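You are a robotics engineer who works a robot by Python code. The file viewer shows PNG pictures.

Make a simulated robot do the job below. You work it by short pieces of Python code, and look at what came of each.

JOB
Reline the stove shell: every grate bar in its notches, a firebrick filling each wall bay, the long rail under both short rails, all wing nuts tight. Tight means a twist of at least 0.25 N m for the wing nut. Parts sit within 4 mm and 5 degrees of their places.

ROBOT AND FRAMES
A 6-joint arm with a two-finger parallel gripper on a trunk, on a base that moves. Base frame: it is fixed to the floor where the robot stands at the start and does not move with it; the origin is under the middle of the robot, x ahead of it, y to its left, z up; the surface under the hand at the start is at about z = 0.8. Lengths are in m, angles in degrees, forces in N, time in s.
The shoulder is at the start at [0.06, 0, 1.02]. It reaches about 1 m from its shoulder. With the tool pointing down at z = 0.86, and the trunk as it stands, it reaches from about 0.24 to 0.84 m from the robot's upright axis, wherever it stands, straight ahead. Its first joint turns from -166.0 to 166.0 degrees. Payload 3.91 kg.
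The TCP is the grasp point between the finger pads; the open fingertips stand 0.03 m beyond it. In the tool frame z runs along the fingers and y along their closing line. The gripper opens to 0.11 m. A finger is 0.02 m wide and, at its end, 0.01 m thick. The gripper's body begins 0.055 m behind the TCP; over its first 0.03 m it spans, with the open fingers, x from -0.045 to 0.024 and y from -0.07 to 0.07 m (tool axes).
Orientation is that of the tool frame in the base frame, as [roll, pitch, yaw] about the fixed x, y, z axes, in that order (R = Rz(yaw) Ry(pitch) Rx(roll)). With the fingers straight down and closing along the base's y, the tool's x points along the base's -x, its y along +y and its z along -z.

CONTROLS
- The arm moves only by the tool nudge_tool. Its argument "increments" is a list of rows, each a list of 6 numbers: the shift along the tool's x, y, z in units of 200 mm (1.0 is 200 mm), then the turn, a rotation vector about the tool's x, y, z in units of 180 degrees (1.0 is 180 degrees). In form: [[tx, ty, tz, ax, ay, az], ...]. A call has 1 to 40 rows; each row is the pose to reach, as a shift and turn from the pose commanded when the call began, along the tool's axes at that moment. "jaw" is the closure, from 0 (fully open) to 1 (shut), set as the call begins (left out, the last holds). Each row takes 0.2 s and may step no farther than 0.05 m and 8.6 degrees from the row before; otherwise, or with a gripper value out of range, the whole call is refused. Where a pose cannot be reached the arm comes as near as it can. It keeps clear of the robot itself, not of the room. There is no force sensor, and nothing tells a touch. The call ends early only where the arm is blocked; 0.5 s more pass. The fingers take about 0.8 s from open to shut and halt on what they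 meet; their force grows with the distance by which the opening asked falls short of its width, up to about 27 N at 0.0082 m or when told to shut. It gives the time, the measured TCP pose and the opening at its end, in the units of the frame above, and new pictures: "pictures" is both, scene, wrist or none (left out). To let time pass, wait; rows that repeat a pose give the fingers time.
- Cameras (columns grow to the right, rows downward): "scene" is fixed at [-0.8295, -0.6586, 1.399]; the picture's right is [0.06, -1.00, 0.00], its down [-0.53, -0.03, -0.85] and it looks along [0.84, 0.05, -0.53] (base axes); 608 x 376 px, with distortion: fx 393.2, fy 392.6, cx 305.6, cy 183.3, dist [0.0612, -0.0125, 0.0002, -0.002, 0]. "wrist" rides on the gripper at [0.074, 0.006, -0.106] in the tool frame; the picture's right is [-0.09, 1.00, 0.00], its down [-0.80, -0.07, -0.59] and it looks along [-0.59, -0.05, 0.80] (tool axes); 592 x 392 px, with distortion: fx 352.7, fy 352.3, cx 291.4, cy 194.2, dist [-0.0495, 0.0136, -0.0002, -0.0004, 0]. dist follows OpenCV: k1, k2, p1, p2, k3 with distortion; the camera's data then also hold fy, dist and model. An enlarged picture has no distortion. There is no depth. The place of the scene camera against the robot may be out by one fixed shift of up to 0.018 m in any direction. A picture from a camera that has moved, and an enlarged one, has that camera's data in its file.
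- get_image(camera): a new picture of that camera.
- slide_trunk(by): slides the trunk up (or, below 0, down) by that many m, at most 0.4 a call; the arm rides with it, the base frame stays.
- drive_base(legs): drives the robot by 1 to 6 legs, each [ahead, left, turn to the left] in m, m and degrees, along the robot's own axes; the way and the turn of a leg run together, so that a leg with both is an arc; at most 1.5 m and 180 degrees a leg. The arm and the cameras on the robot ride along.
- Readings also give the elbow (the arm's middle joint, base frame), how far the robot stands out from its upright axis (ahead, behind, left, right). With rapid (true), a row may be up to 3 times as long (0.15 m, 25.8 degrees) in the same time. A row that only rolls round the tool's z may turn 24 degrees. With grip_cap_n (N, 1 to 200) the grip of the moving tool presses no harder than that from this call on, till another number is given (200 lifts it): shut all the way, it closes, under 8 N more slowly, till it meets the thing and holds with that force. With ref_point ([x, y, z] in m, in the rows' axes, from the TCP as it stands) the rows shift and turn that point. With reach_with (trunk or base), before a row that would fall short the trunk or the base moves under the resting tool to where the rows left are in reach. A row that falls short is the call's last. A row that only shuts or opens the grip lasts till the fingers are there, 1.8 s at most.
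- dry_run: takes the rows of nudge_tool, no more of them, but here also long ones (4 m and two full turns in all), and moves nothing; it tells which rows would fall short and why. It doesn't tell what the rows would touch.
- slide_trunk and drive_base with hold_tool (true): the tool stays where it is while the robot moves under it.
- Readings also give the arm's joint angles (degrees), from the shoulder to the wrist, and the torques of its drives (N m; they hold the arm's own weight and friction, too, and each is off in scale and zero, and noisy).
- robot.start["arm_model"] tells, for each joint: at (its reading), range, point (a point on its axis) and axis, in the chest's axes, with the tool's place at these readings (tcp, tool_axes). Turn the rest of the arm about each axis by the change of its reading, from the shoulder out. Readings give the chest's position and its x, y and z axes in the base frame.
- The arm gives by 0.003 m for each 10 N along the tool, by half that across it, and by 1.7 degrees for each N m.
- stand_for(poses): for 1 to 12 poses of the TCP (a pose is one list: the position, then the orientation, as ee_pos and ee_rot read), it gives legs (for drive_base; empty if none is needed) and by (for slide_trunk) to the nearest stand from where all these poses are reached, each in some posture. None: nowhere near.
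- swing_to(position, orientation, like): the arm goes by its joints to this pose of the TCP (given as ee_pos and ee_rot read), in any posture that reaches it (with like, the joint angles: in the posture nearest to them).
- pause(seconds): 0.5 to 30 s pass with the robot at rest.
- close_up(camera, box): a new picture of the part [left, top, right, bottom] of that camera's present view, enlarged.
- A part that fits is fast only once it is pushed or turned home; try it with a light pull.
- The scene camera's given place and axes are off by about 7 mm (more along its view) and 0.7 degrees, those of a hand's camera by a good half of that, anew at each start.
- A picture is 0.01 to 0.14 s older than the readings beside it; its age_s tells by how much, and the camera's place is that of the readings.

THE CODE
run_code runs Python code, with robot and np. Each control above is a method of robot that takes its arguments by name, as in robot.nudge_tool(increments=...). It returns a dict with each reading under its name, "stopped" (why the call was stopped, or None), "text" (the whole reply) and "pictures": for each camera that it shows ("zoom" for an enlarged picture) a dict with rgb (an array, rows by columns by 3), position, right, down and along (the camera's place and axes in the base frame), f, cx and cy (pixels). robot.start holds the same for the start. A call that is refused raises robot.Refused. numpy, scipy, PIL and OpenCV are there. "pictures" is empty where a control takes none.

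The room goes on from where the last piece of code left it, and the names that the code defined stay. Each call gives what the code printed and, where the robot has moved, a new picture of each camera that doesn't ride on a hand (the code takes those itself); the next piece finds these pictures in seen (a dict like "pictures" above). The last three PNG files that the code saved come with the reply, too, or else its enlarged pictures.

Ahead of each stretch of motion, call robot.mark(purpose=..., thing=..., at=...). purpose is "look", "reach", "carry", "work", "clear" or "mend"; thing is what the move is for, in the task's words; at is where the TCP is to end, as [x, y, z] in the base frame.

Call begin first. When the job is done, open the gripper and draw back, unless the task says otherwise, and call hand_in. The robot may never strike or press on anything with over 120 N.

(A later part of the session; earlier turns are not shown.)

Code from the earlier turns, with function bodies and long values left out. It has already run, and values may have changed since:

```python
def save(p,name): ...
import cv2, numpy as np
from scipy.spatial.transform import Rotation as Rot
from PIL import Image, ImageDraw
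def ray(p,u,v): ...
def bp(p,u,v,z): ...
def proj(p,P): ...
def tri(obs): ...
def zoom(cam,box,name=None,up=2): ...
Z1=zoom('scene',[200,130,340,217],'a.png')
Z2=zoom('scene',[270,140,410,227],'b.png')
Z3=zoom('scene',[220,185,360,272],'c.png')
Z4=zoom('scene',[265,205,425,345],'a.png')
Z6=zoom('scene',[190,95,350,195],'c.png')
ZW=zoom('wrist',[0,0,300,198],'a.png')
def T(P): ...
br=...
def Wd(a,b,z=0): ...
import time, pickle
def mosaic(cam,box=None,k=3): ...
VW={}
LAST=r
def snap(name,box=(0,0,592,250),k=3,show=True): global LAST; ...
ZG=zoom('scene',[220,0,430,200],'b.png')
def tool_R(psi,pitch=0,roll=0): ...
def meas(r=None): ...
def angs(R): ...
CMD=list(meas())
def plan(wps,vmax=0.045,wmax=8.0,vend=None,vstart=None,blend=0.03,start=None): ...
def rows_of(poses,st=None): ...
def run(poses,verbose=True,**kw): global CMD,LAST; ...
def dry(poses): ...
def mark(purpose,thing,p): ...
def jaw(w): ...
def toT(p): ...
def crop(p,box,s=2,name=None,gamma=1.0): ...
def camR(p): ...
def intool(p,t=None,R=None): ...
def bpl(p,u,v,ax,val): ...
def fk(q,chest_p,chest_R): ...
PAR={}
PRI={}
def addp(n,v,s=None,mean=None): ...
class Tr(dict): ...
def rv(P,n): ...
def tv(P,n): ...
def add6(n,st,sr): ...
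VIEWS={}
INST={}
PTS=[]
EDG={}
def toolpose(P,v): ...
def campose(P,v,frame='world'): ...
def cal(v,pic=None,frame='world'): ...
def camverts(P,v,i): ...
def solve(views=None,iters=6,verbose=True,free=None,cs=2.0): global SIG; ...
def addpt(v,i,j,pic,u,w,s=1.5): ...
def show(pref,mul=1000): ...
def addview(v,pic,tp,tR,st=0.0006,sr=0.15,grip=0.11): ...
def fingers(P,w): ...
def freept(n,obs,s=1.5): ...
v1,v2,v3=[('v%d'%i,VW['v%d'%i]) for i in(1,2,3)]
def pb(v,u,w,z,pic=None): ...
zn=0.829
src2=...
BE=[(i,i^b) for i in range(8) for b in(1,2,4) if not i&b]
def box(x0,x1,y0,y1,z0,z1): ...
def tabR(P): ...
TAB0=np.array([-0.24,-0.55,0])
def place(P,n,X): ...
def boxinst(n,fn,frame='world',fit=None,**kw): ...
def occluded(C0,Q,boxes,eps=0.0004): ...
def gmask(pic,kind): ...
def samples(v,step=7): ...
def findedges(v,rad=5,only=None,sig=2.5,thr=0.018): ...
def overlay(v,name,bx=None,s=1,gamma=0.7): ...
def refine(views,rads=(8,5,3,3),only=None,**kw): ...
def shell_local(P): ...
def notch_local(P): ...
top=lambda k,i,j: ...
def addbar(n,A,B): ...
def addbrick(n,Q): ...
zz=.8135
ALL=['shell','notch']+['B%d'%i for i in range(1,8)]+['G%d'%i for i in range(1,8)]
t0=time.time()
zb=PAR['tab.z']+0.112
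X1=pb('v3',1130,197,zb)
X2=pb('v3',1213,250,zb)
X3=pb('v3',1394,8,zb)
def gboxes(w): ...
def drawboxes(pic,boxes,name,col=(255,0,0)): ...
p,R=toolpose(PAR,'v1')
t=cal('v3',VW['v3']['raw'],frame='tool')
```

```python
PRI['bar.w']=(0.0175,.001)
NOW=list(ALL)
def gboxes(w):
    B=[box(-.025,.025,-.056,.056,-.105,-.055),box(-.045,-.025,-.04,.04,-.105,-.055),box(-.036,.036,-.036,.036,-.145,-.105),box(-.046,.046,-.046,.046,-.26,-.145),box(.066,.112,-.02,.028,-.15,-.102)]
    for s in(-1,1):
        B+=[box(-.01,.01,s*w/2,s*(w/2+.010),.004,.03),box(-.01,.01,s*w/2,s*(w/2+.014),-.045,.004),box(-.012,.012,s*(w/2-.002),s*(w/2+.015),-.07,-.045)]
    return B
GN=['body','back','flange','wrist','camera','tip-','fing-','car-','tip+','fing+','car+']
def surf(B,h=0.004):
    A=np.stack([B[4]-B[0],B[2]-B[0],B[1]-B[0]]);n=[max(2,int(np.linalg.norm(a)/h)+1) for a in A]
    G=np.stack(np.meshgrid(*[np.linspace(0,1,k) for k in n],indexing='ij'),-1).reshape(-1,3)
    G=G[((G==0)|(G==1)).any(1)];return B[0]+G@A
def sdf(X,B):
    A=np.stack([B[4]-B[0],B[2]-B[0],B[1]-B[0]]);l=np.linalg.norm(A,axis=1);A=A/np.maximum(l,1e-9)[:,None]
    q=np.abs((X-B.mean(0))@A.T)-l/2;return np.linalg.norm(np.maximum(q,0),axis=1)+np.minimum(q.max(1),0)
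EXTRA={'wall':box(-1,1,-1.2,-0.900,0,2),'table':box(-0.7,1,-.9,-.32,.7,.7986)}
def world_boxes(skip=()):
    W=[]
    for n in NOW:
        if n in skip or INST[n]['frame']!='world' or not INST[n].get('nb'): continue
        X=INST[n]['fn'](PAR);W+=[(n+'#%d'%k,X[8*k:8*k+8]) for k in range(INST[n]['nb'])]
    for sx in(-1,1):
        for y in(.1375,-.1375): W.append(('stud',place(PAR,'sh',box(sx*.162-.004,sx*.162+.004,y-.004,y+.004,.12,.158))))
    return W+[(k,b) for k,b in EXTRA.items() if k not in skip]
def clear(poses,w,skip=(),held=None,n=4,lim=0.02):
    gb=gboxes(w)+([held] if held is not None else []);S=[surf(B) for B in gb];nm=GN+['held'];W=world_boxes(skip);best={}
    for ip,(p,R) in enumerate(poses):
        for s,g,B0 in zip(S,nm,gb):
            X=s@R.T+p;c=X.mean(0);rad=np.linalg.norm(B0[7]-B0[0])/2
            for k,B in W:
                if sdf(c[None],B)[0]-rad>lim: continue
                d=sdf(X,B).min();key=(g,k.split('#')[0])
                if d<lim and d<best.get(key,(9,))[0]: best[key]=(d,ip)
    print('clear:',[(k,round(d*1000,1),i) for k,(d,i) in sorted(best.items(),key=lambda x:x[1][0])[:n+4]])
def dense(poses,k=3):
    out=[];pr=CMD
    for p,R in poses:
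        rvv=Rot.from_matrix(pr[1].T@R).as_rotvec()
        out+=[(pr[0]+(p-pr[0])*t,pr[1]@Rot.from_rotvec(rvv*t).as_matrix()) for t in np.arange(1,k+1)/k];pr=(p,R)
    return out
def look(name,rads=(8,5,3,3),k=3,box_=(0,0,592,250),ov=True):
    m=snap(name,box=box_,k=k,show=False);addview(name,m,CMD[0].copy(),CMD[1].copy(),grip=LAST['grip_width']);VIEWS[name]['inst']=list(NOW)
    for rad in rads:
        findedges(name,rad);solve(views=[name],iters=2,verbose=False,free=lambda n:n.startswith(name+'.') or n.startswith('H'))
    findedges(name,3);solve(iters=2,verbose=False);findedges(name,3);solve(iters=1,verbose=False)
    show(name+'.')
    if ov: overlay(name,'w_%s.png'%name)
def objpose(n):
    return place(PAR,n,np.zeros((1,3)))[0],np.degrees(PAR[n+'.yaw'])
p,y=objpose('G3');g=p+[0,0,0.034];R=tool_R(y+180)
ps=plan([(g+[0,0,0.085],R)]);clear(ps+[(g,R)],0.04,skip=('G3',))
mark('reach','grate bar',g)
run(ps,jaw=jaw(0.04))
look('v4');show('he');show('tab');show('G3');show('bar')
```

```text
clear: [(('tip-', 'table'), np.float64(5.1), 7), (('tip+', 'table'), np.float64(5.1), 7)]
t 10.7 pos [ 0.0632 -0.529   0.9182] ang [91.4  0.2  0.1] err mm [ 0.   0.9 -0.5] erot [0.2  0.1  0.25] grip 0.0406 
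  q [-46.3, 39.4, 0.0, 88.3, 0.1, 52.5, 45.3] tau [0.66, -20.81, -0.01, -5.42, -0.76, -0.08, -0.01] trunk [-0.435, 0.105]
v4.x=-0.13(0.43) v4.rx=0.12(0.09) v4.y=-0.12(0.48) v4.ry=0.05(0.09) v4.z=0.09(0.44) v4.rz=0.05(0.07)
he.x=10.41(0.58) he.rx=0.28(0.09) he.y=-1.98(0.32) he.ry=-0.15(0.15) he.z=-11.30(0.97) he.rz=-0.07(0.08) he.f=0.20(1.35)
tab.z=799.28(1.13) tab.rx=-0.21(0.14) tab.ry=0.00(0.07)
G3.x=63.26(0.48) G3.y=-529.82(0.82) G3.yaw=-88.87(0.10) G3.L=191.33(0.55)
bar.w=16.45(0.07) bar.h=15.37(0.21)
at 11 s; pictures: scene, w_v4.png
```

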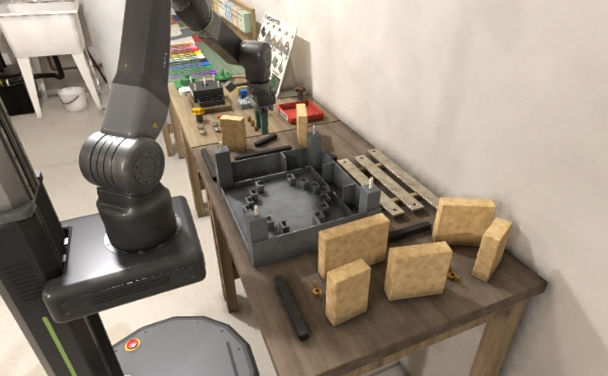

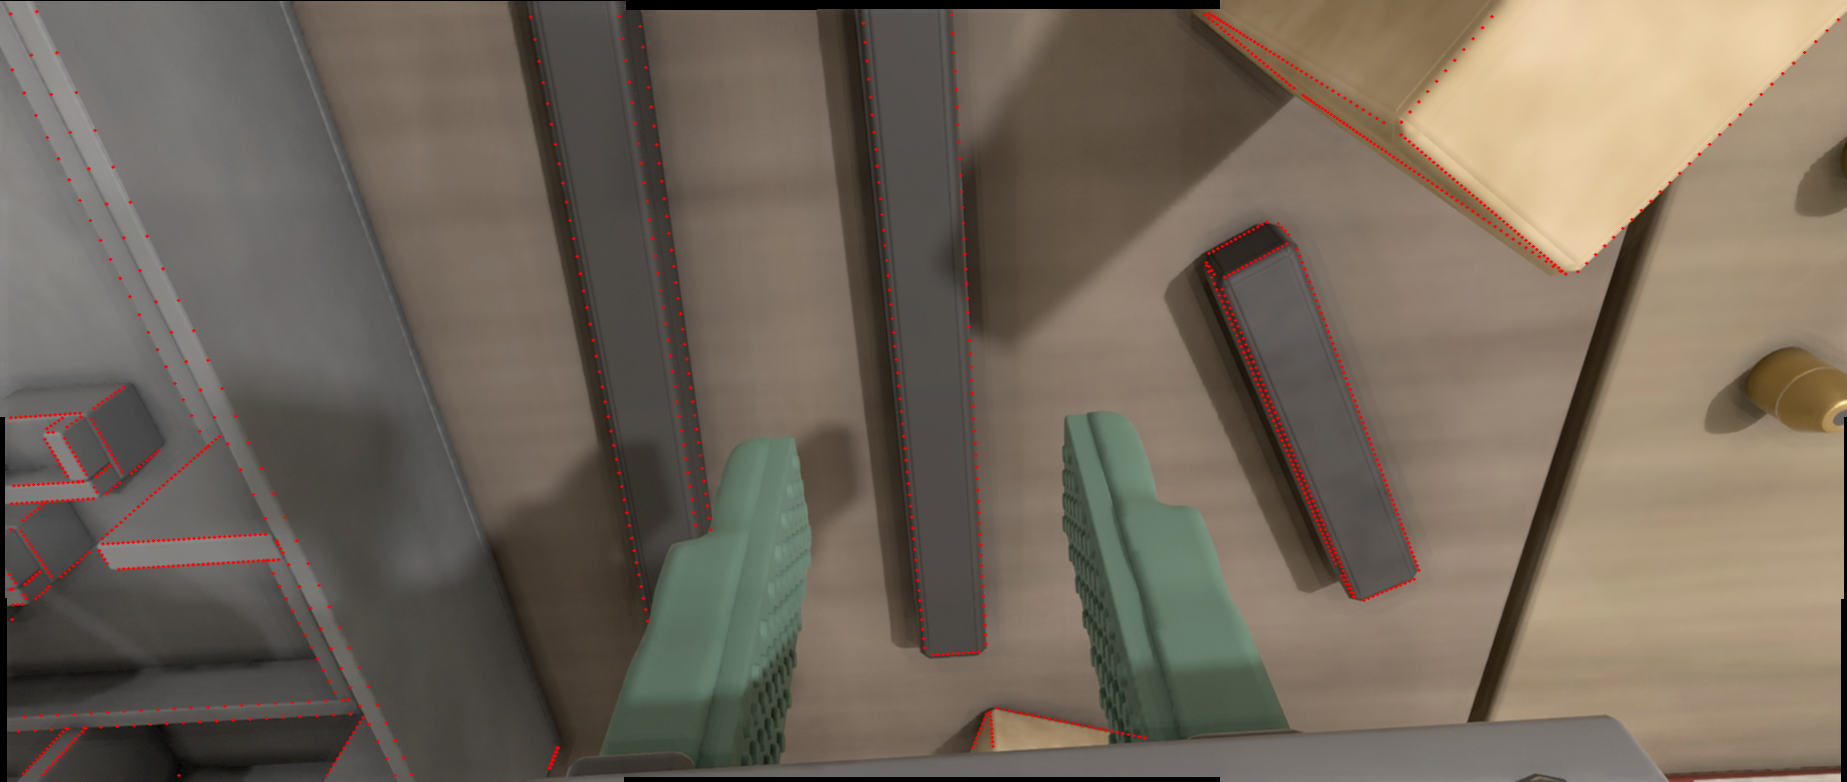

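```python
def hold(n,L,w,h,zc,x=0.0,tag=None):
    """held box in tool frame, long side along tool x, centre at (x,0,zc)"""
    H='H'+(tag or n)
    addp(H+'.x',x,.001);addp(H+'.y',0,.001);addp(H+'.z',zc,.001);addp(H+'.rx',0,.01);addp(H+'.ry',0,.01);addp(H+'.rz',0,.01)
    def fn(P): return box(-P[L]/2,P[L]/2,-P[w]/2,P[w]/2,-P[h]/2,P[h]/2)@rv(P,H).T+tv(P,H)
    boxinst(H,fn,frame='tool');NOW.remove(n);NOW.append(H);return H
def slot(i):
    p=place(PAR,'sh',np.array([[PAR['sh.nx']+i*PAR['sh.pitch'],PAR['sh.ny'],PAR['sh.hs']]]))[0]
    return p,np.degrees(PAR['sh.yaw'])+90
def shut(n=1,**kw): return run([(CMD[0].copy(),CMD[1].copy())]*n,jaw=1.0,**kw)
def opento(w,n=1,**kw): return run([(CMD[0].copy(),CMD[1].copy())]*n,jaw=jaw(w),**kw)
GZ=0.0335
p,y=objpose('G3');g=p+[0,0,GZ];R=tool_R(y+180)
run(plan([(g,R)],vmax=0.03))
shut()
H=hold('G3','G3.L','bar.w','bar.h',GZ-PAR['bar.h']/2)
s,y=slot(1);Rs=tool_R(y);hv=s+[0,0,GZ+0.019]
ps=plan([((g[0],g[1],0.975),R),((s[0],s[1],0.975),Rs),(hv,Rs)],blend=0.04)
clear(dense(ps),0.017,held=INST[H]['fn'](PAR),skip=('table',))
```

```text
t 12.2 pos [ 0.063  -0.5292  0.8328] ang [91.4  0.1  0.1] err mm [-0.3  0.6  0.1] erot [0.1  0.1  0.27] grip 0.0406 
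  q [-46.4, 48.6, 0.0, 90.2, 0.1, 41.3, 45.4] tau [-0.03, -22.3, -0.17, -4.31, -0.59, -0.03, 0.08] trunk [-0.435, 0.105]
t 13.1 pos [ 0.0629 -0.5295  0.833 ] ang [91.4  0.2  0.1] err mm [-0.4  0.3  0.3] erot [0.2  0.1  0.27] grip 0.0177 
  q [-46.3, 48.6, 0.0, 90.1, 0.1, 41.4, 45.3] tau [-0.04, -22.56, 0.08, -4.63, -0.73, -0.2, 0.12] trunk [-0.435, 0.105]
clear: [(('held', 'notch'), np.float64(9.5), 38)]
at 13 s; pictures: scene
```

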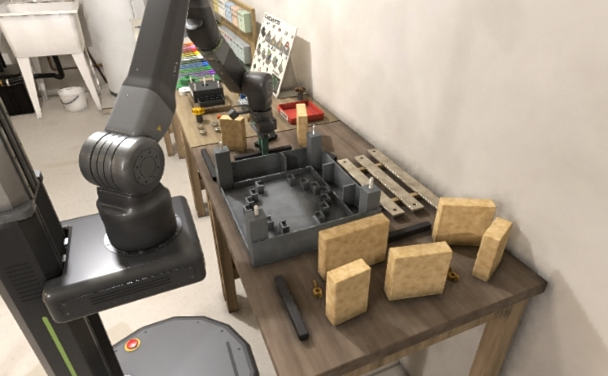

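```python
mark('carry','grate bar',s+[0,0,GZ])
run(ps)
look('v5');show(H);show('sh.x');show('sh.y');show('sh.n');show('he');show('tab')
def held_in_shell(H,v):
    p,R=toolpose(PAR,v);c=p+R@tv(PAR,H);Rw=R@rv(PAR,H)
    Rsh=tabR(PAR)@Rot.from_euler('z',PAR['sh.yaw']).as_matrix();o=place(PAR,'sh',np.zeros((1,3)))[0]
    return Rsh.T@(c-o),angs(Rsh.T@Rw)
c,a=held_in_shell(H,'v5');print(c*1000,a,PAR['sh.nx']+PAR['sh.pitch'],PAR['sh.ny'])
```

```text
t 16.9 pos [-0.2081 -0.5011  0.8726] ang [90.4  0.4 -0.1] err mm [0.3 0.5 1. ] erot [ 0.4  -0.1  -0.01] grip 0.0177 
  q [-16.7, 33.6, 0.0, 113.2, 0.2, 33.4, 16.6] tau [-0.44, -17.76, 0.1, -3.99, -0.51, 0.13, 0.08] trunk [-0.435, 0.105]
v5.x=0.56(0.34) v5.rx=0.10(0.09) v5.y=-0.07(0.43) v5.ry=-0.09(0.08) v5.z=-0.16(0.38) v5.rz=-0.11(0.07)
HG3.x=-0.00(1.00) HG3.y=-0.09(0.19) HG3.z=25.41(0.94) HG3.rx=0.01(0.57) HG3.ry=0.02(0.56) HG3.rz=0.00(0.20)
sh.x=-241.55(0.37)
sh.y=-510.39(2.75) sh.yaw=0.41(0.07)
sh.nx=-0.06(0.07) sh.ny=8.35(2.67) sh.nw=10.08(0.06) sh.nt=4.41(0.06) sh.nd=12.36(0.07)
he.x=10.18(0.52) he.rx=0.31(0.08) he.y=-1.86(0.30) he.ry=-0.12(0.12) he.z=-10.98(0.91) he.rz=-0.05(0.07) he.f=0.09(1.24)
tab.z=799.06(1.01) tab.rx=-0.22(0.12) tab.ry=0.05(0.07)
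[33.7688  8.2962 47.2136] [89.8907  0.3359 -0.1284] 0.03293467481377335 0.008347513169215216
at 17 s; pictures: scene, w_v5.png
```

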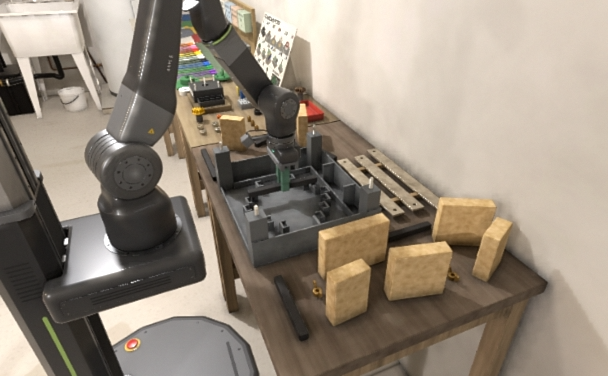

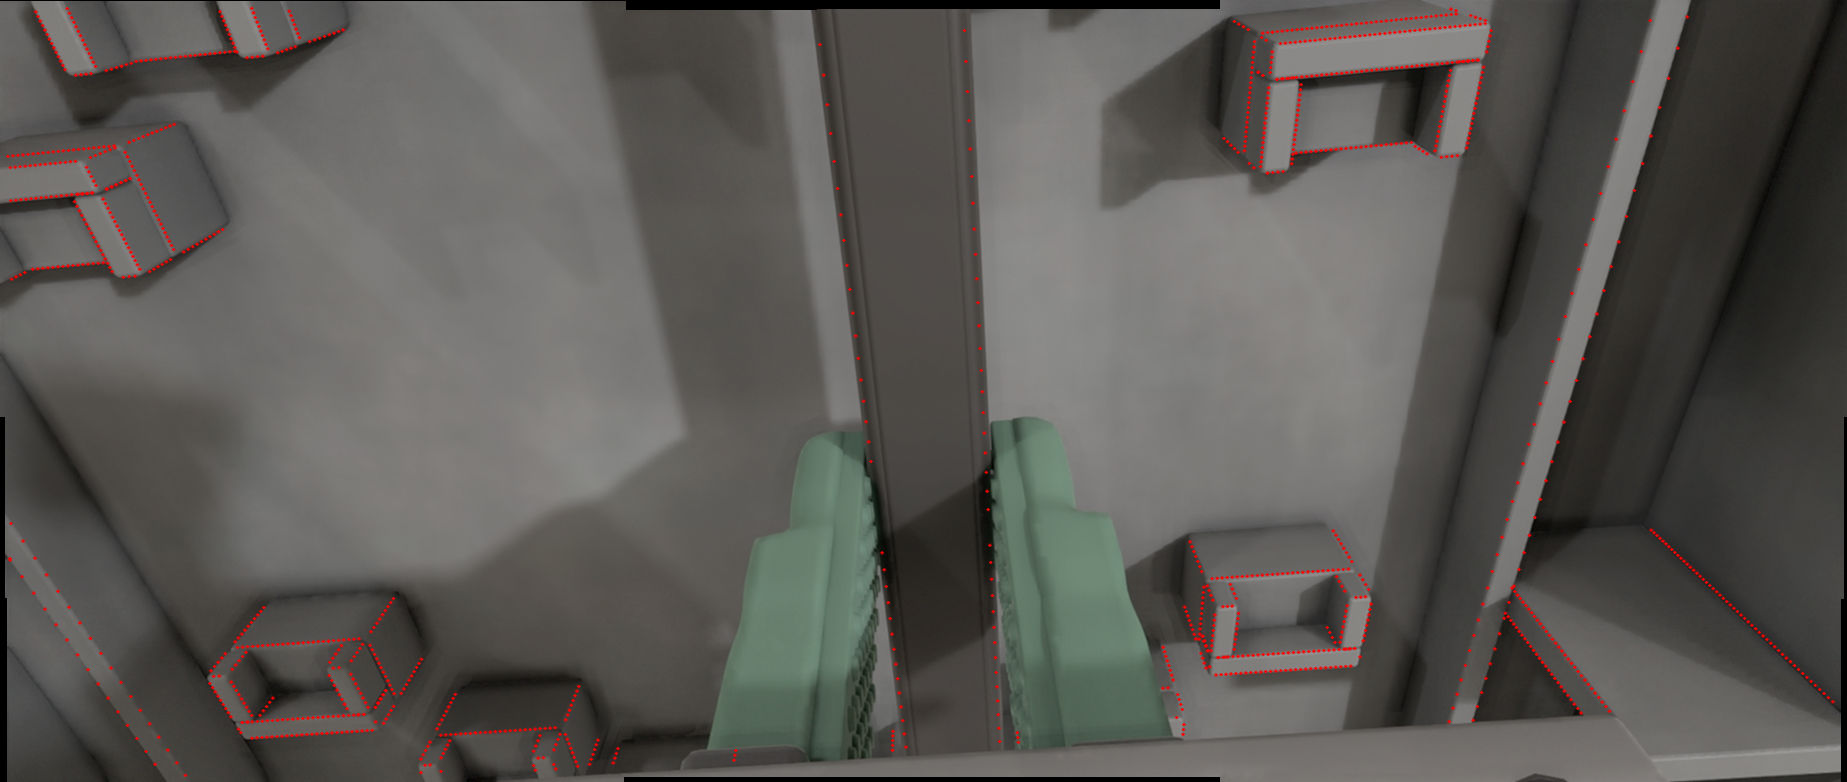

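```python
def corrected(H,v,xy,yaw,zc):
    """commanded pose that brings the held thing's centre to xy,zc (shell frame) with this yaw"""
    c,a=held_in_shell(H,v);w=VIEWS[v]
    Rsh=tabR(PAR)@Rot.from_euler('z',PAR['sh.yaw']).as_matrix()
    d=Rsh@(np.array([xy[0],xy[1],zc])-c);dy=(yaw-a[0]+90)%180-90
    Rz=Rot.from_euler('z',dy,degrees=True).as_matrix();off=w['tR']@tv(PAR,H)
    print('correction mm',(d*1000).round(2),'yaw',round(dy,2),'held ang',a.round(2))
    return w['tp']+d+off-Rz@off,Rz@w['tR']
def lower_bar(H,v,i):
    g,R=corrected(H,v,(PAR['sh.nx']+i*PAR['sh.pitch'],PAR['sh.ny']),90,PAR['sh.hs']+PAR['bar.h']/2)
    run(plan([(g+[0,0,0.013],R,0.008),(g,R,0.005)],blend=0.002))
    return g,R
g,R=lower_bar(H,'v5',1)
ZA=zoom('scene',[230,150,350,225],'a.png')
```

```text
correction mm [ -0.85  -0.03 -19.41] yaw 0.11 held ang [89.89  0.34 -0.13]
t 18.0 pos [-0.2099 -0.5011  0.8553] ang [90.4  0.3 -0.1] err mm [-0.8  0.6  3.1] erot [ 0.3  -0.1  -0.12] grip 0.0177 
  q [-16.6, 36.3, 0.0, 113.6, 0.1, 30.3, 16.5] tau [-0.23, -15.96, -0.01, -1.92, -0.39, 0.01, 0.1] trunk [-0.435, 0.105]
at 18 s; pictures: scene, a.png
```

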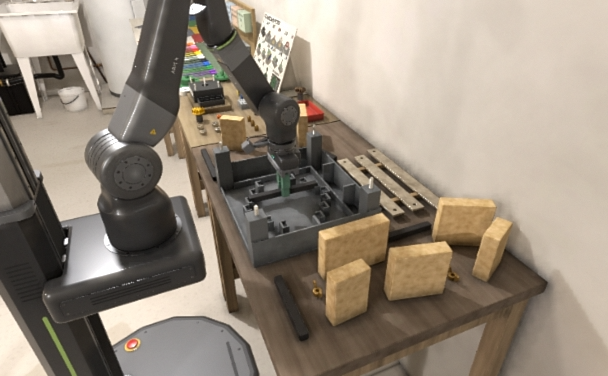

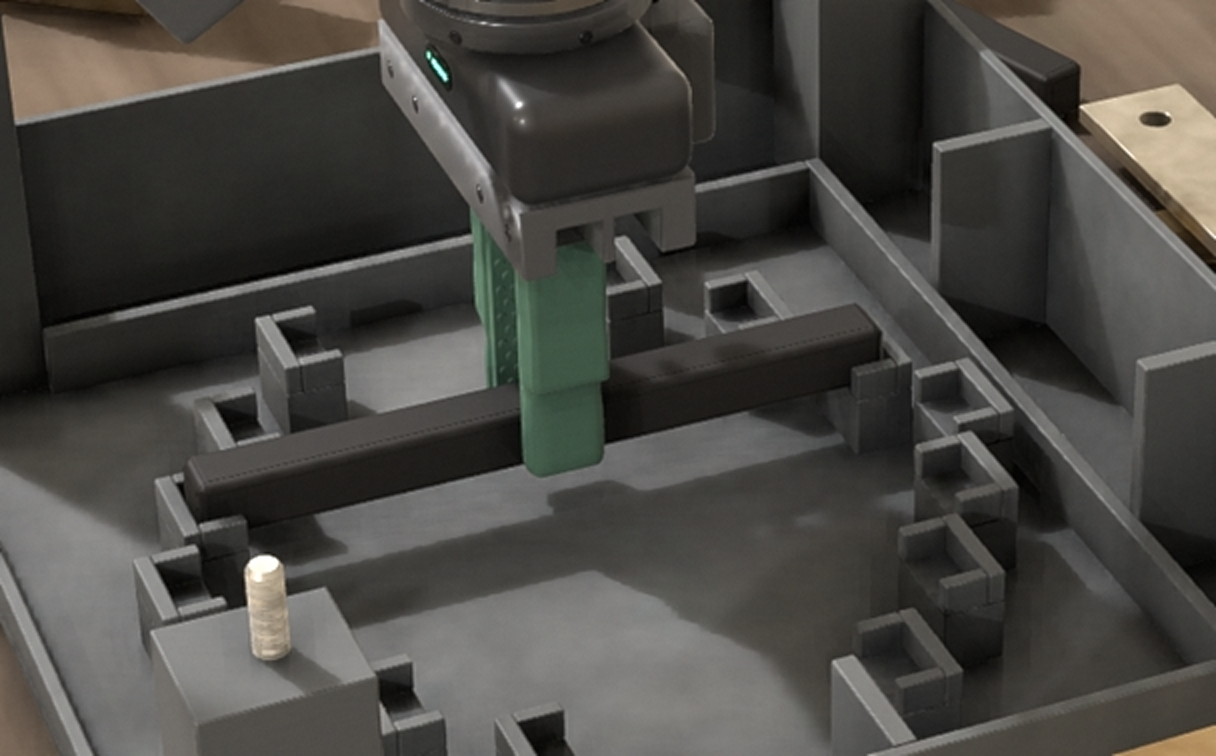

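```python
SEAT=0.0222
PRI['sh.hs']=(SEAT,.0002);PAR['sh.hs']=SEAT
def placed(H,n,new,v=None,z='sh.hs',dims=('bar.w','bar.h')):
    c=CMD[0]+CMD[1]@tv(PAR,H);a=angs(CMD[1]@rv(PAR,H))
    addp(new+'.x',c[0],.003);addp(new+'.y',c[1],.003);addp(new+'.yaw',np.radians(a[0]),.03);addp(new+'.dz',0,.002)
    boxinst(new,lambda P:place(P,new,box(-P[n+'.L']/2,P[n+'.L']/2,-P[dims[0]]/2,P[dims[0]]/2,P[z]+P[new+'.dz'],P[z]+P[new+'.dz']+P[dims[1]])))
    NOW.remove(H);NOW.append(new)
def inshell(n):
    c,s=np.cos(PAR['sh.yaw']),np.sin(PAR['sh.yaw']);d=np.array([PAR[n+'.x']-PAR['sh.x'],PAR[n+'.y']-PAR['sh.y']])
    return np.array([c*d[0]+s*d[1],-s*d[0]+c*d[1]]),np.degrees(PAR[n+'.yaw']-PAR['sh.yaw'])
def grasp_pose(n,psi0,dz=GZ,along=0.0):
    p,y=objpose(n);psi=y+180*round((psi0-y)/180);R=tool_R(psi)
    return p+[0,0,dz]+along*R[:,0],R
mark('clear','grate bar',CMD[0]+[0,0,0.1])
opento(0.032)
placed(H,'G3','P3')
g,R=grasp_pose('G7',90)
ps=plan([((CMD[0][0],CMD[0][1],0.95),CMD[1]),((g[0],g[1],0.95),R),(g,R,0.035)],blend=0.04)
clear(dense(ps),0.032,skip=('table',))
```

```text
t 18.5 pos [-0.209  -0.5011  0.8532] ang [90.8  0.3  0.1] err mm [0.2 0.6 1. ] erot [0.3  0.1  0.28] grip 0.0316 
  q [-16.6, 36.4, 0.0, 113.7, 0.1, 30.1, 16.1] tau [0.46, -16.11, 0.12, -2.76, -0.42, -0.03, -0.03] trunk [-0.435, 0.105]
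clear: [(('tip-', 'P3'), np.float64(7.7), 0), (('tip+', 'G7'), np.float64(7.8), 33), (('tip-', 'G7'), np.float64(7.8), 35), (('tip+', 'P3'), np.float64(7.8), 1), (('fing+', 'G7'), np.float64(16.1), 35), (('fing-', 'G7'), np.float64(16.1), 35), (('fing-', 'P3'), np.float64(18.3), 0), (('fing+', 'P3'), np.float64(18.4), 0)]
at 19 s; pictures: scene
```

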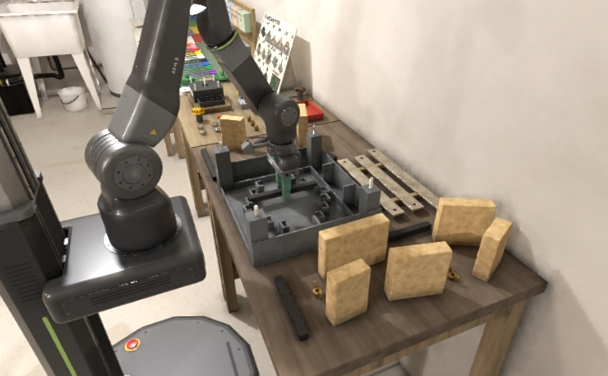

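```python
def scene_look(name,bx,k=4,ov=True,s=1):
    m=mosaic('scene',list(bx),k=k);w=VIEWS['sc0'];VIEWS[name]=dict(kind='scene',pic=m,tp=w['tp'],tR=w['tR'],inst=[i for i in NOW if INST[i]['frame']=='world'])
    if ov: overlay(name,'s_%s.png'%name,s=s)
    return m
mark('reach','grate bar',g)
run(ps)
look('v6');show('G7')
scene_look('s1',(210,140,390,260),k=5)
for rad in(5,3): findedges('s1',rad,only=['P3']);solve(views=['s1'],iters=2,free=lambda n:n.startswith('P3'))
print(inshell('P3'),PAR['P3.dz'],PAR['sh.ny']);overlay('s1','s_s1.png',s=1.5);
```

```text
t 21.5 pos [-0.0031 -0.5226  0.8324] ang [87.1  0.1  0. ] err mm [-0.6  1.1  0.1] erot [ 0.1  -0.01  0.34] grip 0.0316 
  q [-41.2, 45.4, 0.0, 98.2, 0.0, 36.3, 44.6] tau [0.03, -21.26, -0.25, -3.64, -0.51, 0.04, -0.05] trunk [-0.435, 0.105]
v6.x=-0.05(0.33) v6.rx=0.05(0.13) v6.y=-0.28(0.38) v6.ry=0.04(0.09) v6.z=-0.55(0.36) v6.rz=0.05(0.07)
G7.x=-2.62(0.34) G7.y=-523.61(0.73) G7.yaw=-93.28(0.10) G7.L=222.88(0.93)
median px {'s1': (0.69, 143)}
median px {'s1': (0.44, 142)}
(array([0.0334, 0.0081]), np.float64(89.67653927852385)) 0.0006022344269705173 0.008425729927594505
at 21 s; pictures: scene, w_v6.png, s_s1.png
```

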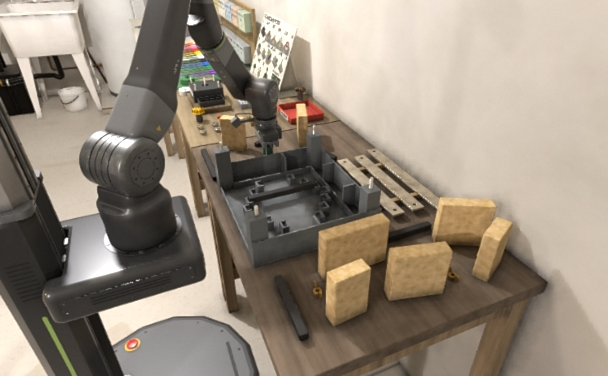

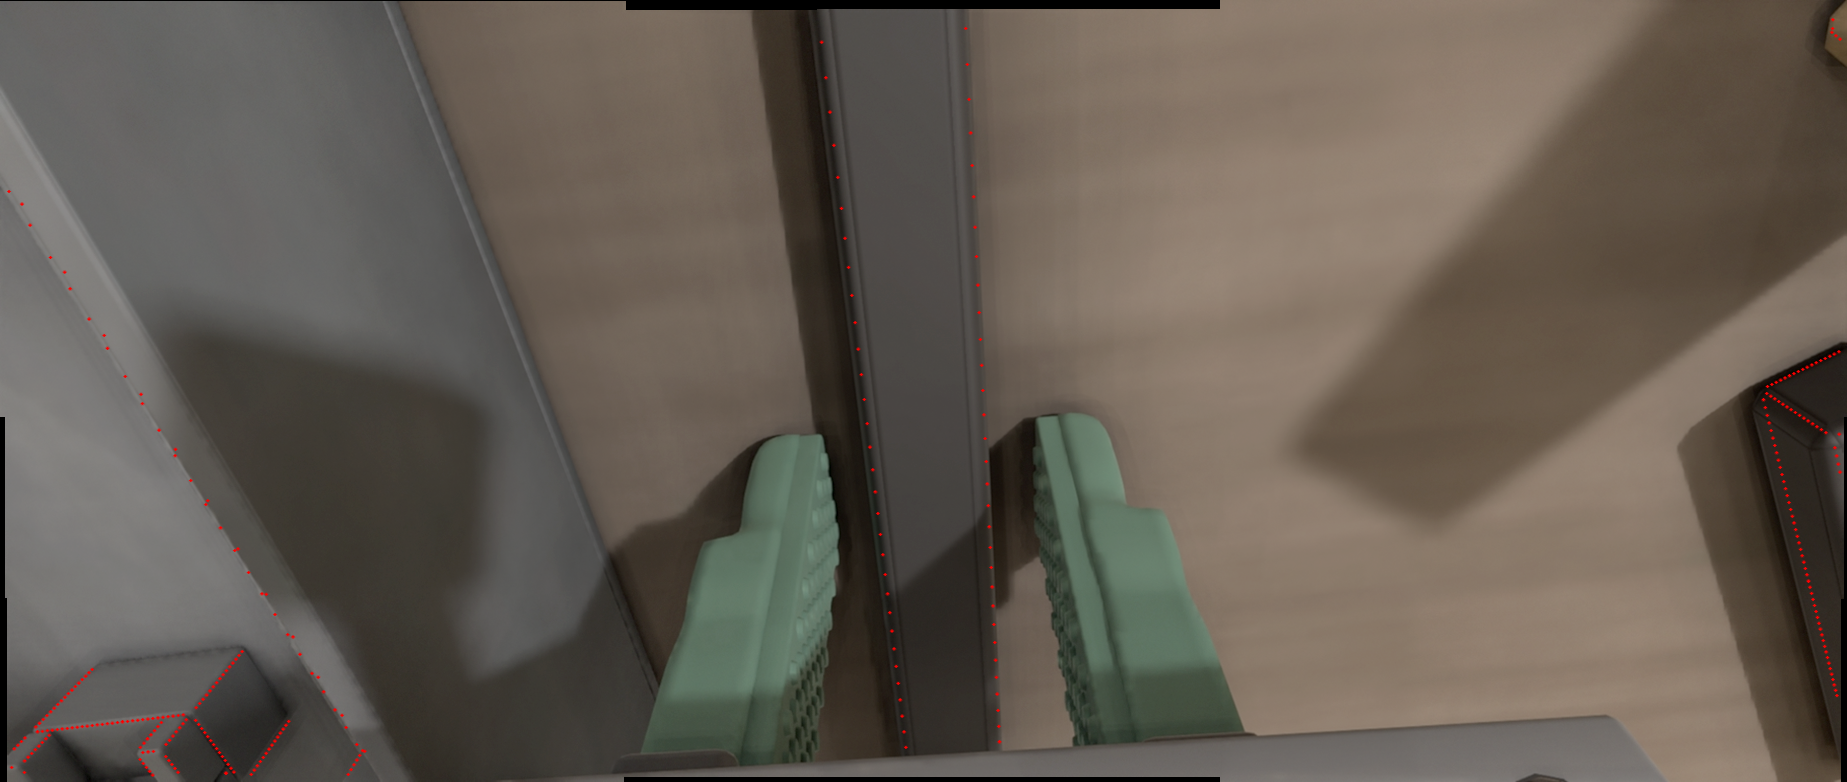

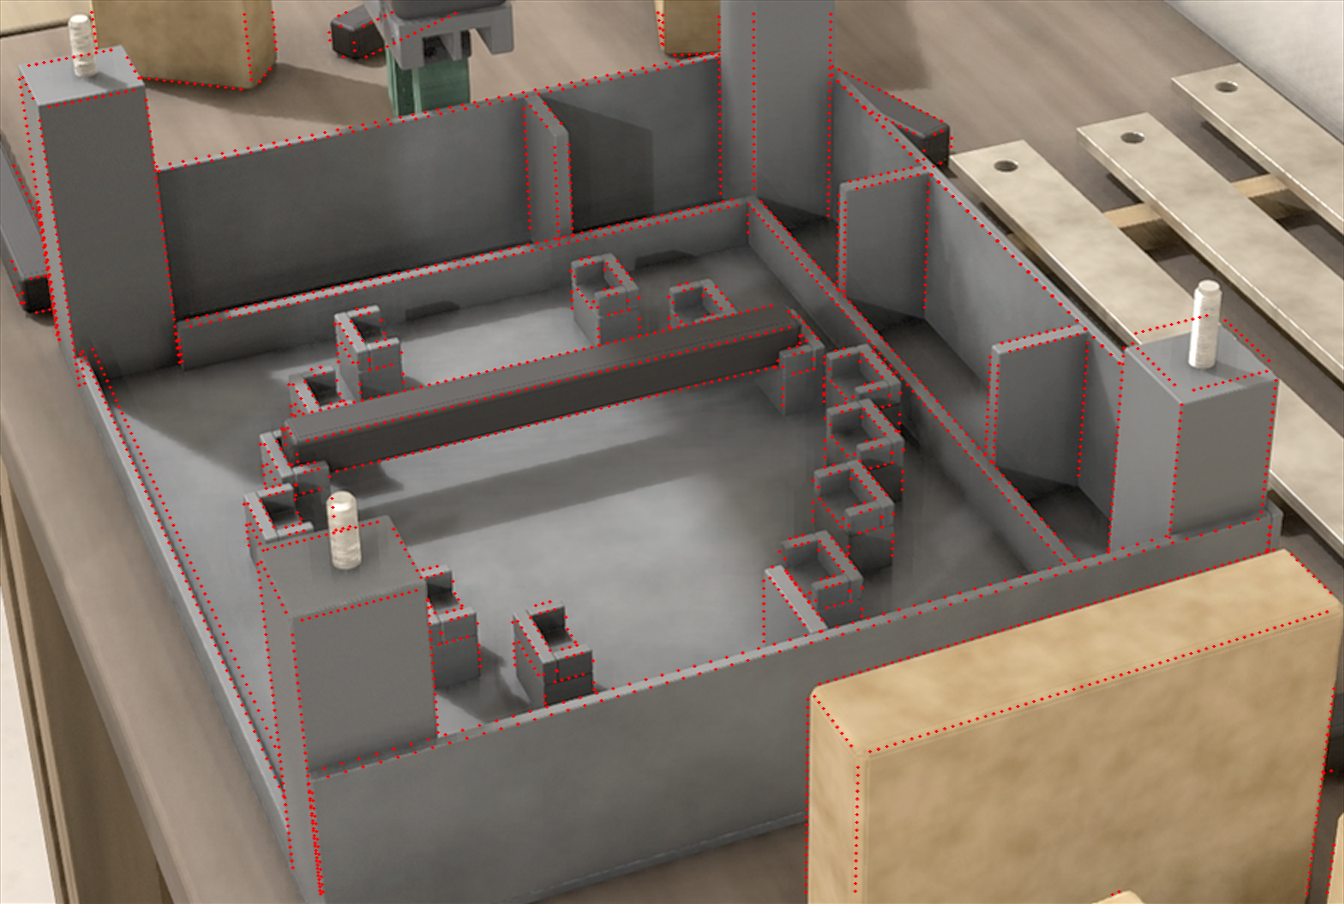

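```python
def carry_bar(n,i,zc=0.98,via=None,go=True,v=None):
    global H,ps
    p,y=objpose(n);x=float((p-CMD[0])@CMD[1][:,0])
    H=hold(n,n+'.L','bar.w','bar.h',GZ-PAR['bar.h']/2,x=x)
    s,y=slot(i);Rs=tool_R(y);s=s-Rs[:,0]*x;hv=s+[0,0,GZ+0.018]
    ps=plan([((CMD[0][0],CMD[0][1],zc),CMD[1])]+(via or [])+[((s[0],s[1],zc),Rs),(hv,Rs)],blend=0.04)
    clear(dense(ps),0.017,held=INST[H]['fn'](PAR),skip=('table',))
    mark('carry','grate bar',s+[0,0,GZ])
    if go: run(ps)
shut()
carry_bar('G7',0,0.985)
look('v7');show(H)
c,a=held_in_shell(H,'v7');print(c*1000,a,PAR['sh.nx'],PAR['sh.ny'])
ZA=zoom('scene',[230,150,350,225],'a.png')
```

```text
t 22.0 pos [-0.0033 -0.523   0.8327] ang [87.1  0.1  0.1] err mm [-0.8  0.7  0.4] erot [0.11 0.09 0.34] grip 0.0174 
  q [-41.1, 45.4, 0.0, 98.1, 0.0, 36.4, 44.5] tau [0.08, -20.77, -0.12, -4.19, -0.51, -0.08, 0.01] trunk [-0.435, 0.105]
clear: [(('tip+', 'P3'), np.float64(8.4), 38), (('held', 'notch'), np.float64(9.2), 38), (('held', 'stud'), np.float64(13.2), 16), (('held', 'P3'), np.float64(16.5), 38)]
t 25.0 pos [-0.2427 -0.5031  0.8726] ang [90.4  0.1  0. ] err mm [-1.1 -1.2  1.1] erot [ 0.1   0.   -0.02] grip 0.0177 
  q [-11.4, 33.7, 0.0, 113.5, 0.0, 32.8, 11.3] tau [-0.41, -18.16, 0.06, -4.18, -0.54, 0.13, 0.02] trunk [-0.435, 0.105]
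v7.x=0.21(0.29) v7.rx=-0.03(0.09) v7.y=-0.72(0.32) v7.ry=-0.00(0.07) v7.z=-0.80(0.30) v7.rz=-0.01(0.06)
HG7.x=0.07(1.00) HG7.y=0.04(0.17) HG7.z=25.05(0.90) HG7.rx=0.02(0.57) HG7.ry=0.07(0.56) HG7.rz=0.09(0.18)
[ 0.3019  7.4992 47.6686] [89.9245  0.2421 -0.049 ] -5.02846982804008e-05 0.008462173606951735
at 25 s; pictures: scene, w_v7.png, a.png
```

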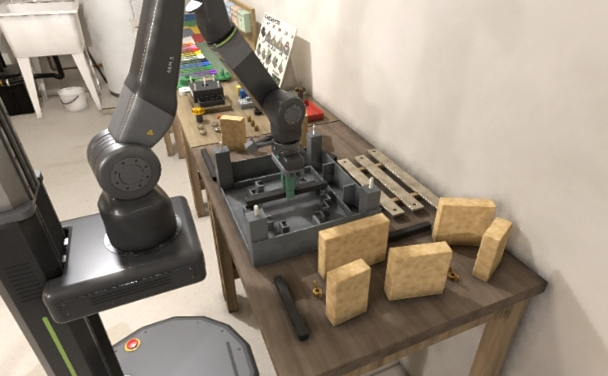

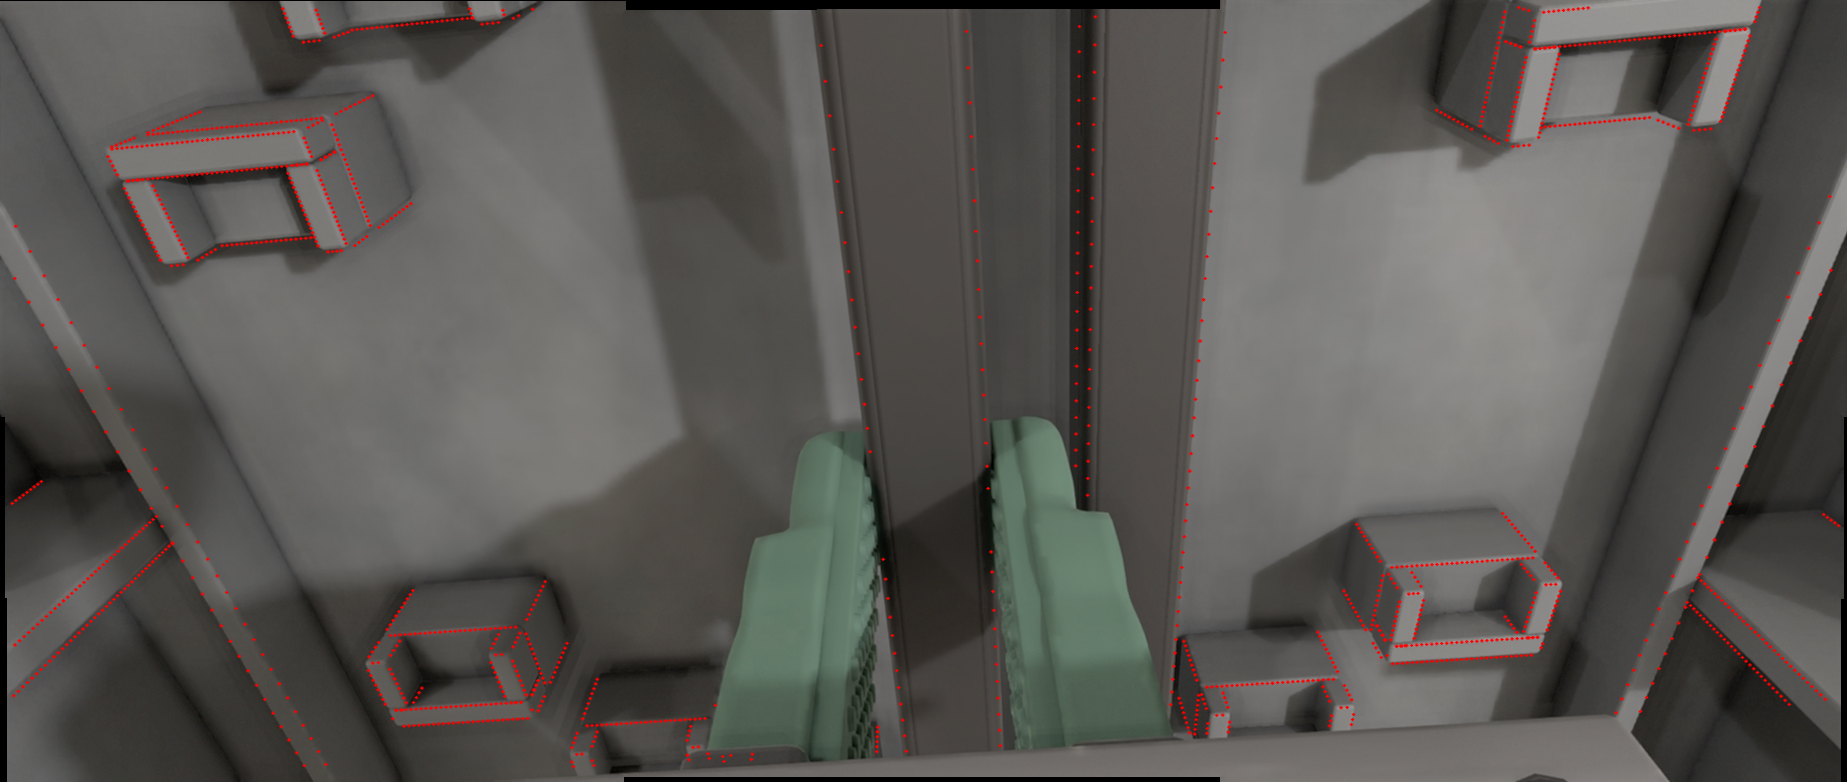

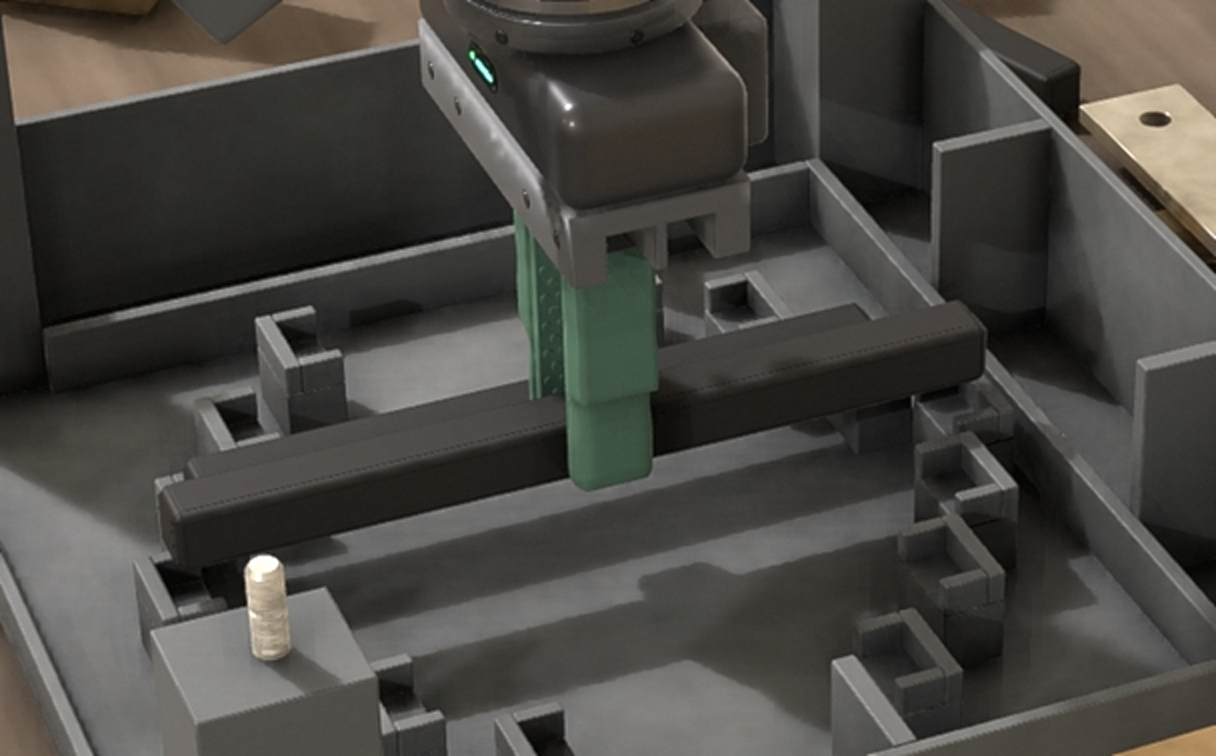

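```python
def scene_held(H,v,bx,k=5,rads=(6,4,3),s=1.2,ov=True):
    name='s'+v;scene_look(name,bx,k=k,ov=False);n='W'+H+v
    def fn(P):
        p,R=toolpose(P,v);return INST[H]['fn'](P)@R.T+p
    INST[n]=dict(INST[H]);INST[n].update(fn=fn,frame='world')
    w=VIEWS[v]['grip']
    def gf(P):
        p,R=toolpose(PAR,v);return np.vstack(gboxes(w))@R.T+p
    boxinst('g'+v,gf,fit=lambda k,i,j:False)
    VIEWS[name]['inst']+=[n,'g'+v]
    for rad in rads:
        findedges(name,rad,only=[n]);solve(views=[name,v],iters=2,verbose=False,free=lambda q:q.startswith(H+'.') or q.startswith(v+'.'))
    show(H+'.')
    if ov: overlay(name,'s_%s.png'%name,s=s)
scene_held(H,'v7',(225,150,346,225))
g,R=corrected(H,'v7',(PAR['sh.nx'],PAR['sh.ny']),90,SEAT+PAR['bar.h']/2)
```

```text
HG7.x=0.38(0.52) HG7.y=-0.03(0.14) HG7.z=26.17(0.20) HG7.rx=0.21(0.53) HG7.ry=-0.04(0.19) HG7.rz=0.07(0.17)
correction mm [ -0.31   0.61 -16.49] yaw 0.05 held ang [89.95  0.13  0.15]
at 25 s; pictures: s_sv7.png
```

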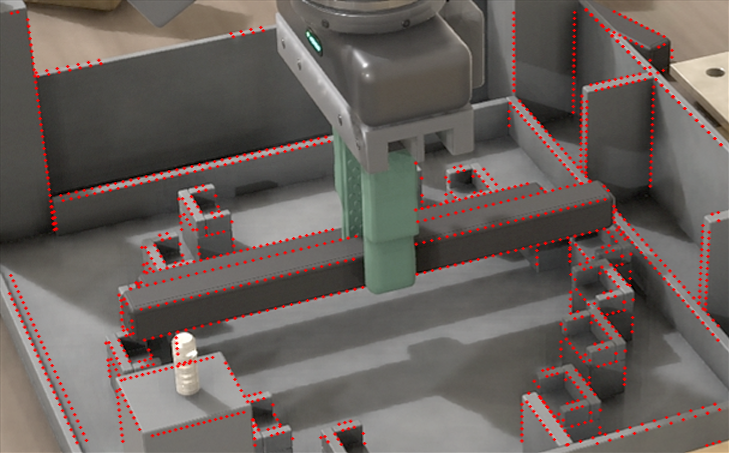

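```python
def lower_bar(H,v,i):
    g,R=corrected(H,v,(PAR['sh.nx']+i*PAR['sh.pitch'],PAR['sh.ny']),90,SEAT+PAR['bar.h']/2-0.001)
    run(plan([(g+[0,0,0.013],R,0.008),(g,R,0.005)],blend=0.002))
    p,_=meas()
    if p[2]-g[2]>0.005: raise RuntimeError('not seated')
def to_hover(n,psi0,thing,zc=0.97,up=0.075,along=0.0,w=0.023,dz=GZ,go=True,w2=0.036):
    global g,R,ps
    g,R=grasp_pose(n,psi0,dz,along);hv=g+[0,0,up]
    ps=plan([((CMD[0][0],CMD[0][1],zc),CMD[1]),((g[0],g[1],max(zc,hv[2]+.001)),R),(hv,R)],blend=0.04)
    clear(dense(ps),w,skip=('table',));clear([(g+[0,0,z],R) for z in np.linspace(up,0,8)],w2,skip=('table',n))
    mark('reach',thing,g)
    if go: run(ps)
lower_bar(H,'v7',0)
mark('clear','grate bar',CMD[0]+[0,0,0.1])
opento(0.023);placed(H,'G7','P7')
to_hover('G4',117,'grate bar',zc=0.98,go=False)
ZA=zoom('scene',[230,150,350,225],'a.png')
```

```text
correction mm [ -0.31   0.61 -17.49] yaw 0.05 held ang [89.95  0.13  0.15]
t 26.1 pos [-0.2422 -0.5019  0.8546] ang [90.4  0.1  0. ] err mm [-0.3 -0.6  0.6] erot [ 0.1   0.   -0.07] grip 0.0177 
  q [-11.4, 36.0, 0.0, 114.1, 0.0, 29.9, 11.3] tau [0.91, -16.88, 0.11, -3.81, -0.7, -0.07, 0.09] trunk [-0.435, 0.105]
t 26.9 pos [-0.2416 -0.5017  0.8541] ang [90.4  0.1  0. ] err mm [ 0.2 -0.5  0.1] erot [ 0.1   0.   -0.07] grip 0.023 
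  q [-11.5, 36.1, 0.0, 114.1, 0.0, 29.8, 11.4] tau [0.14, -16.05, 0.09, -3.07, -0.36, 0.07, -0.01] trunk [-0.435, 0.105]
clear: [(('tip+', 'P7'), np.float64(3.3), 1), (('tip-', 'P7'), np.float64(3.3), 0), (('tip+', 'P3'), np.float64(4.0), 0), (('fing+', 'P3'), np.float64(19.2), 0)]
clear: []
at 27 s; pictures: scene, a.png
```

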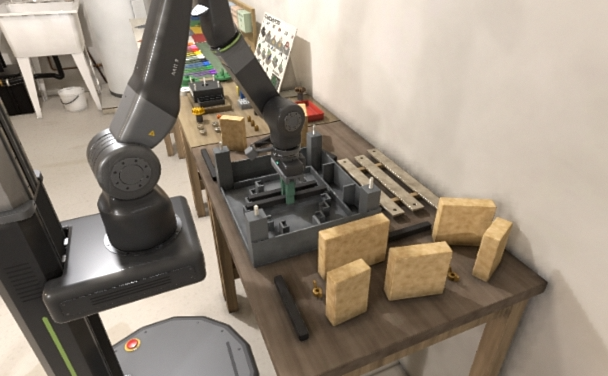

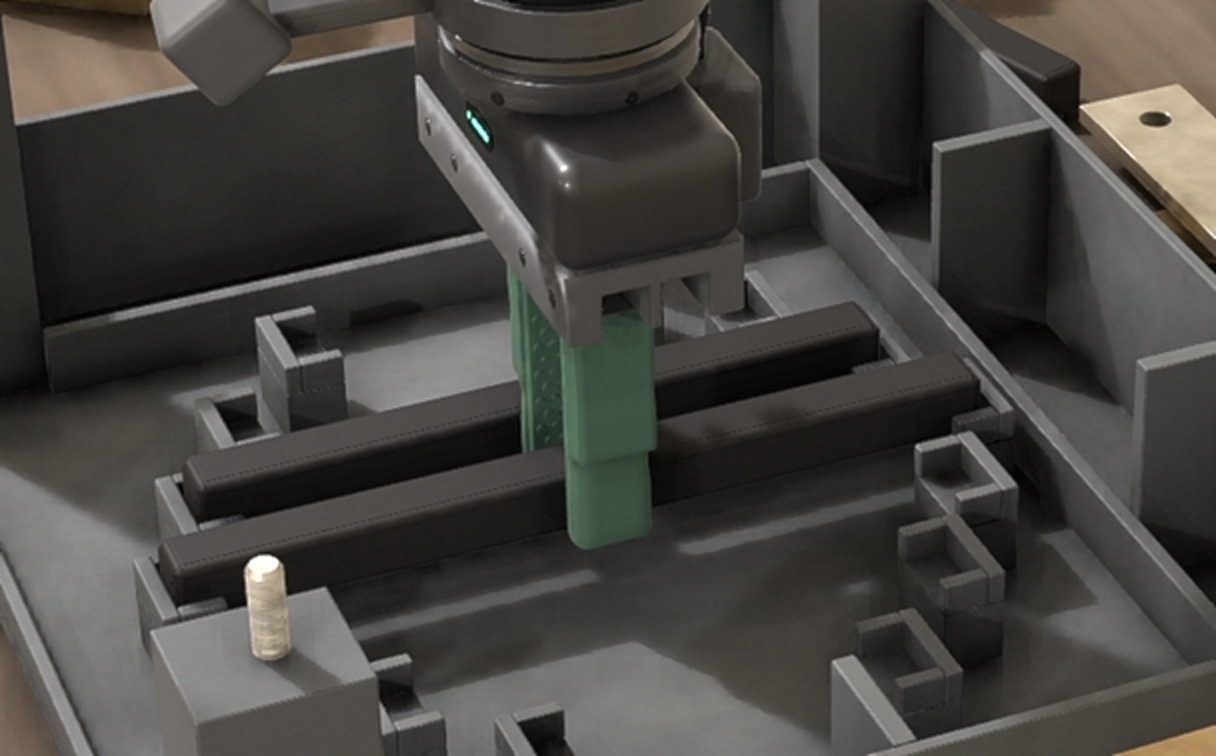

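```python
run(ps)
look('v8');show('G4');show('he')
```

```text
t 31.0 pos [ 0.1531 -0.5668  0.907 ] ang [117.2  -0.1   0.2] err mm [-1.   0.8  0.7] erot [-0.18  0.13  0.22] grip 0.023 
  q [-49.8, 49.2, 0.0, 71.5, -0.2, 59.2, 23.2] tau [0.31, -25.33, 0.19, -7.02, -0.73, -0.09, -0.06] trunk [-0.435, 0.105]
v8.x=0.18(0.37) v8.rx=-0.11(0.13) v8.y=0.15(0.37) v8.ry=0.12(0.11) v8.z=0.28(0.44) v8.rz=0.03(0.08)
G4.x=154.02(0.38) G4.y=-567.63(0.53) G4.yaw=-63.04(0.11) G4.L=98.30(0.32)
he.x=9.86(0.43) he.rx=0.37(0.07) he.y=-1.66(0.26) he.ry=-0.04(0.10) he.z=-10.95(0.69) he.rz=-0.02(0.06) he.f=-0.13(1.14)
at 31 s; pictures: scene, w_v8.png
```

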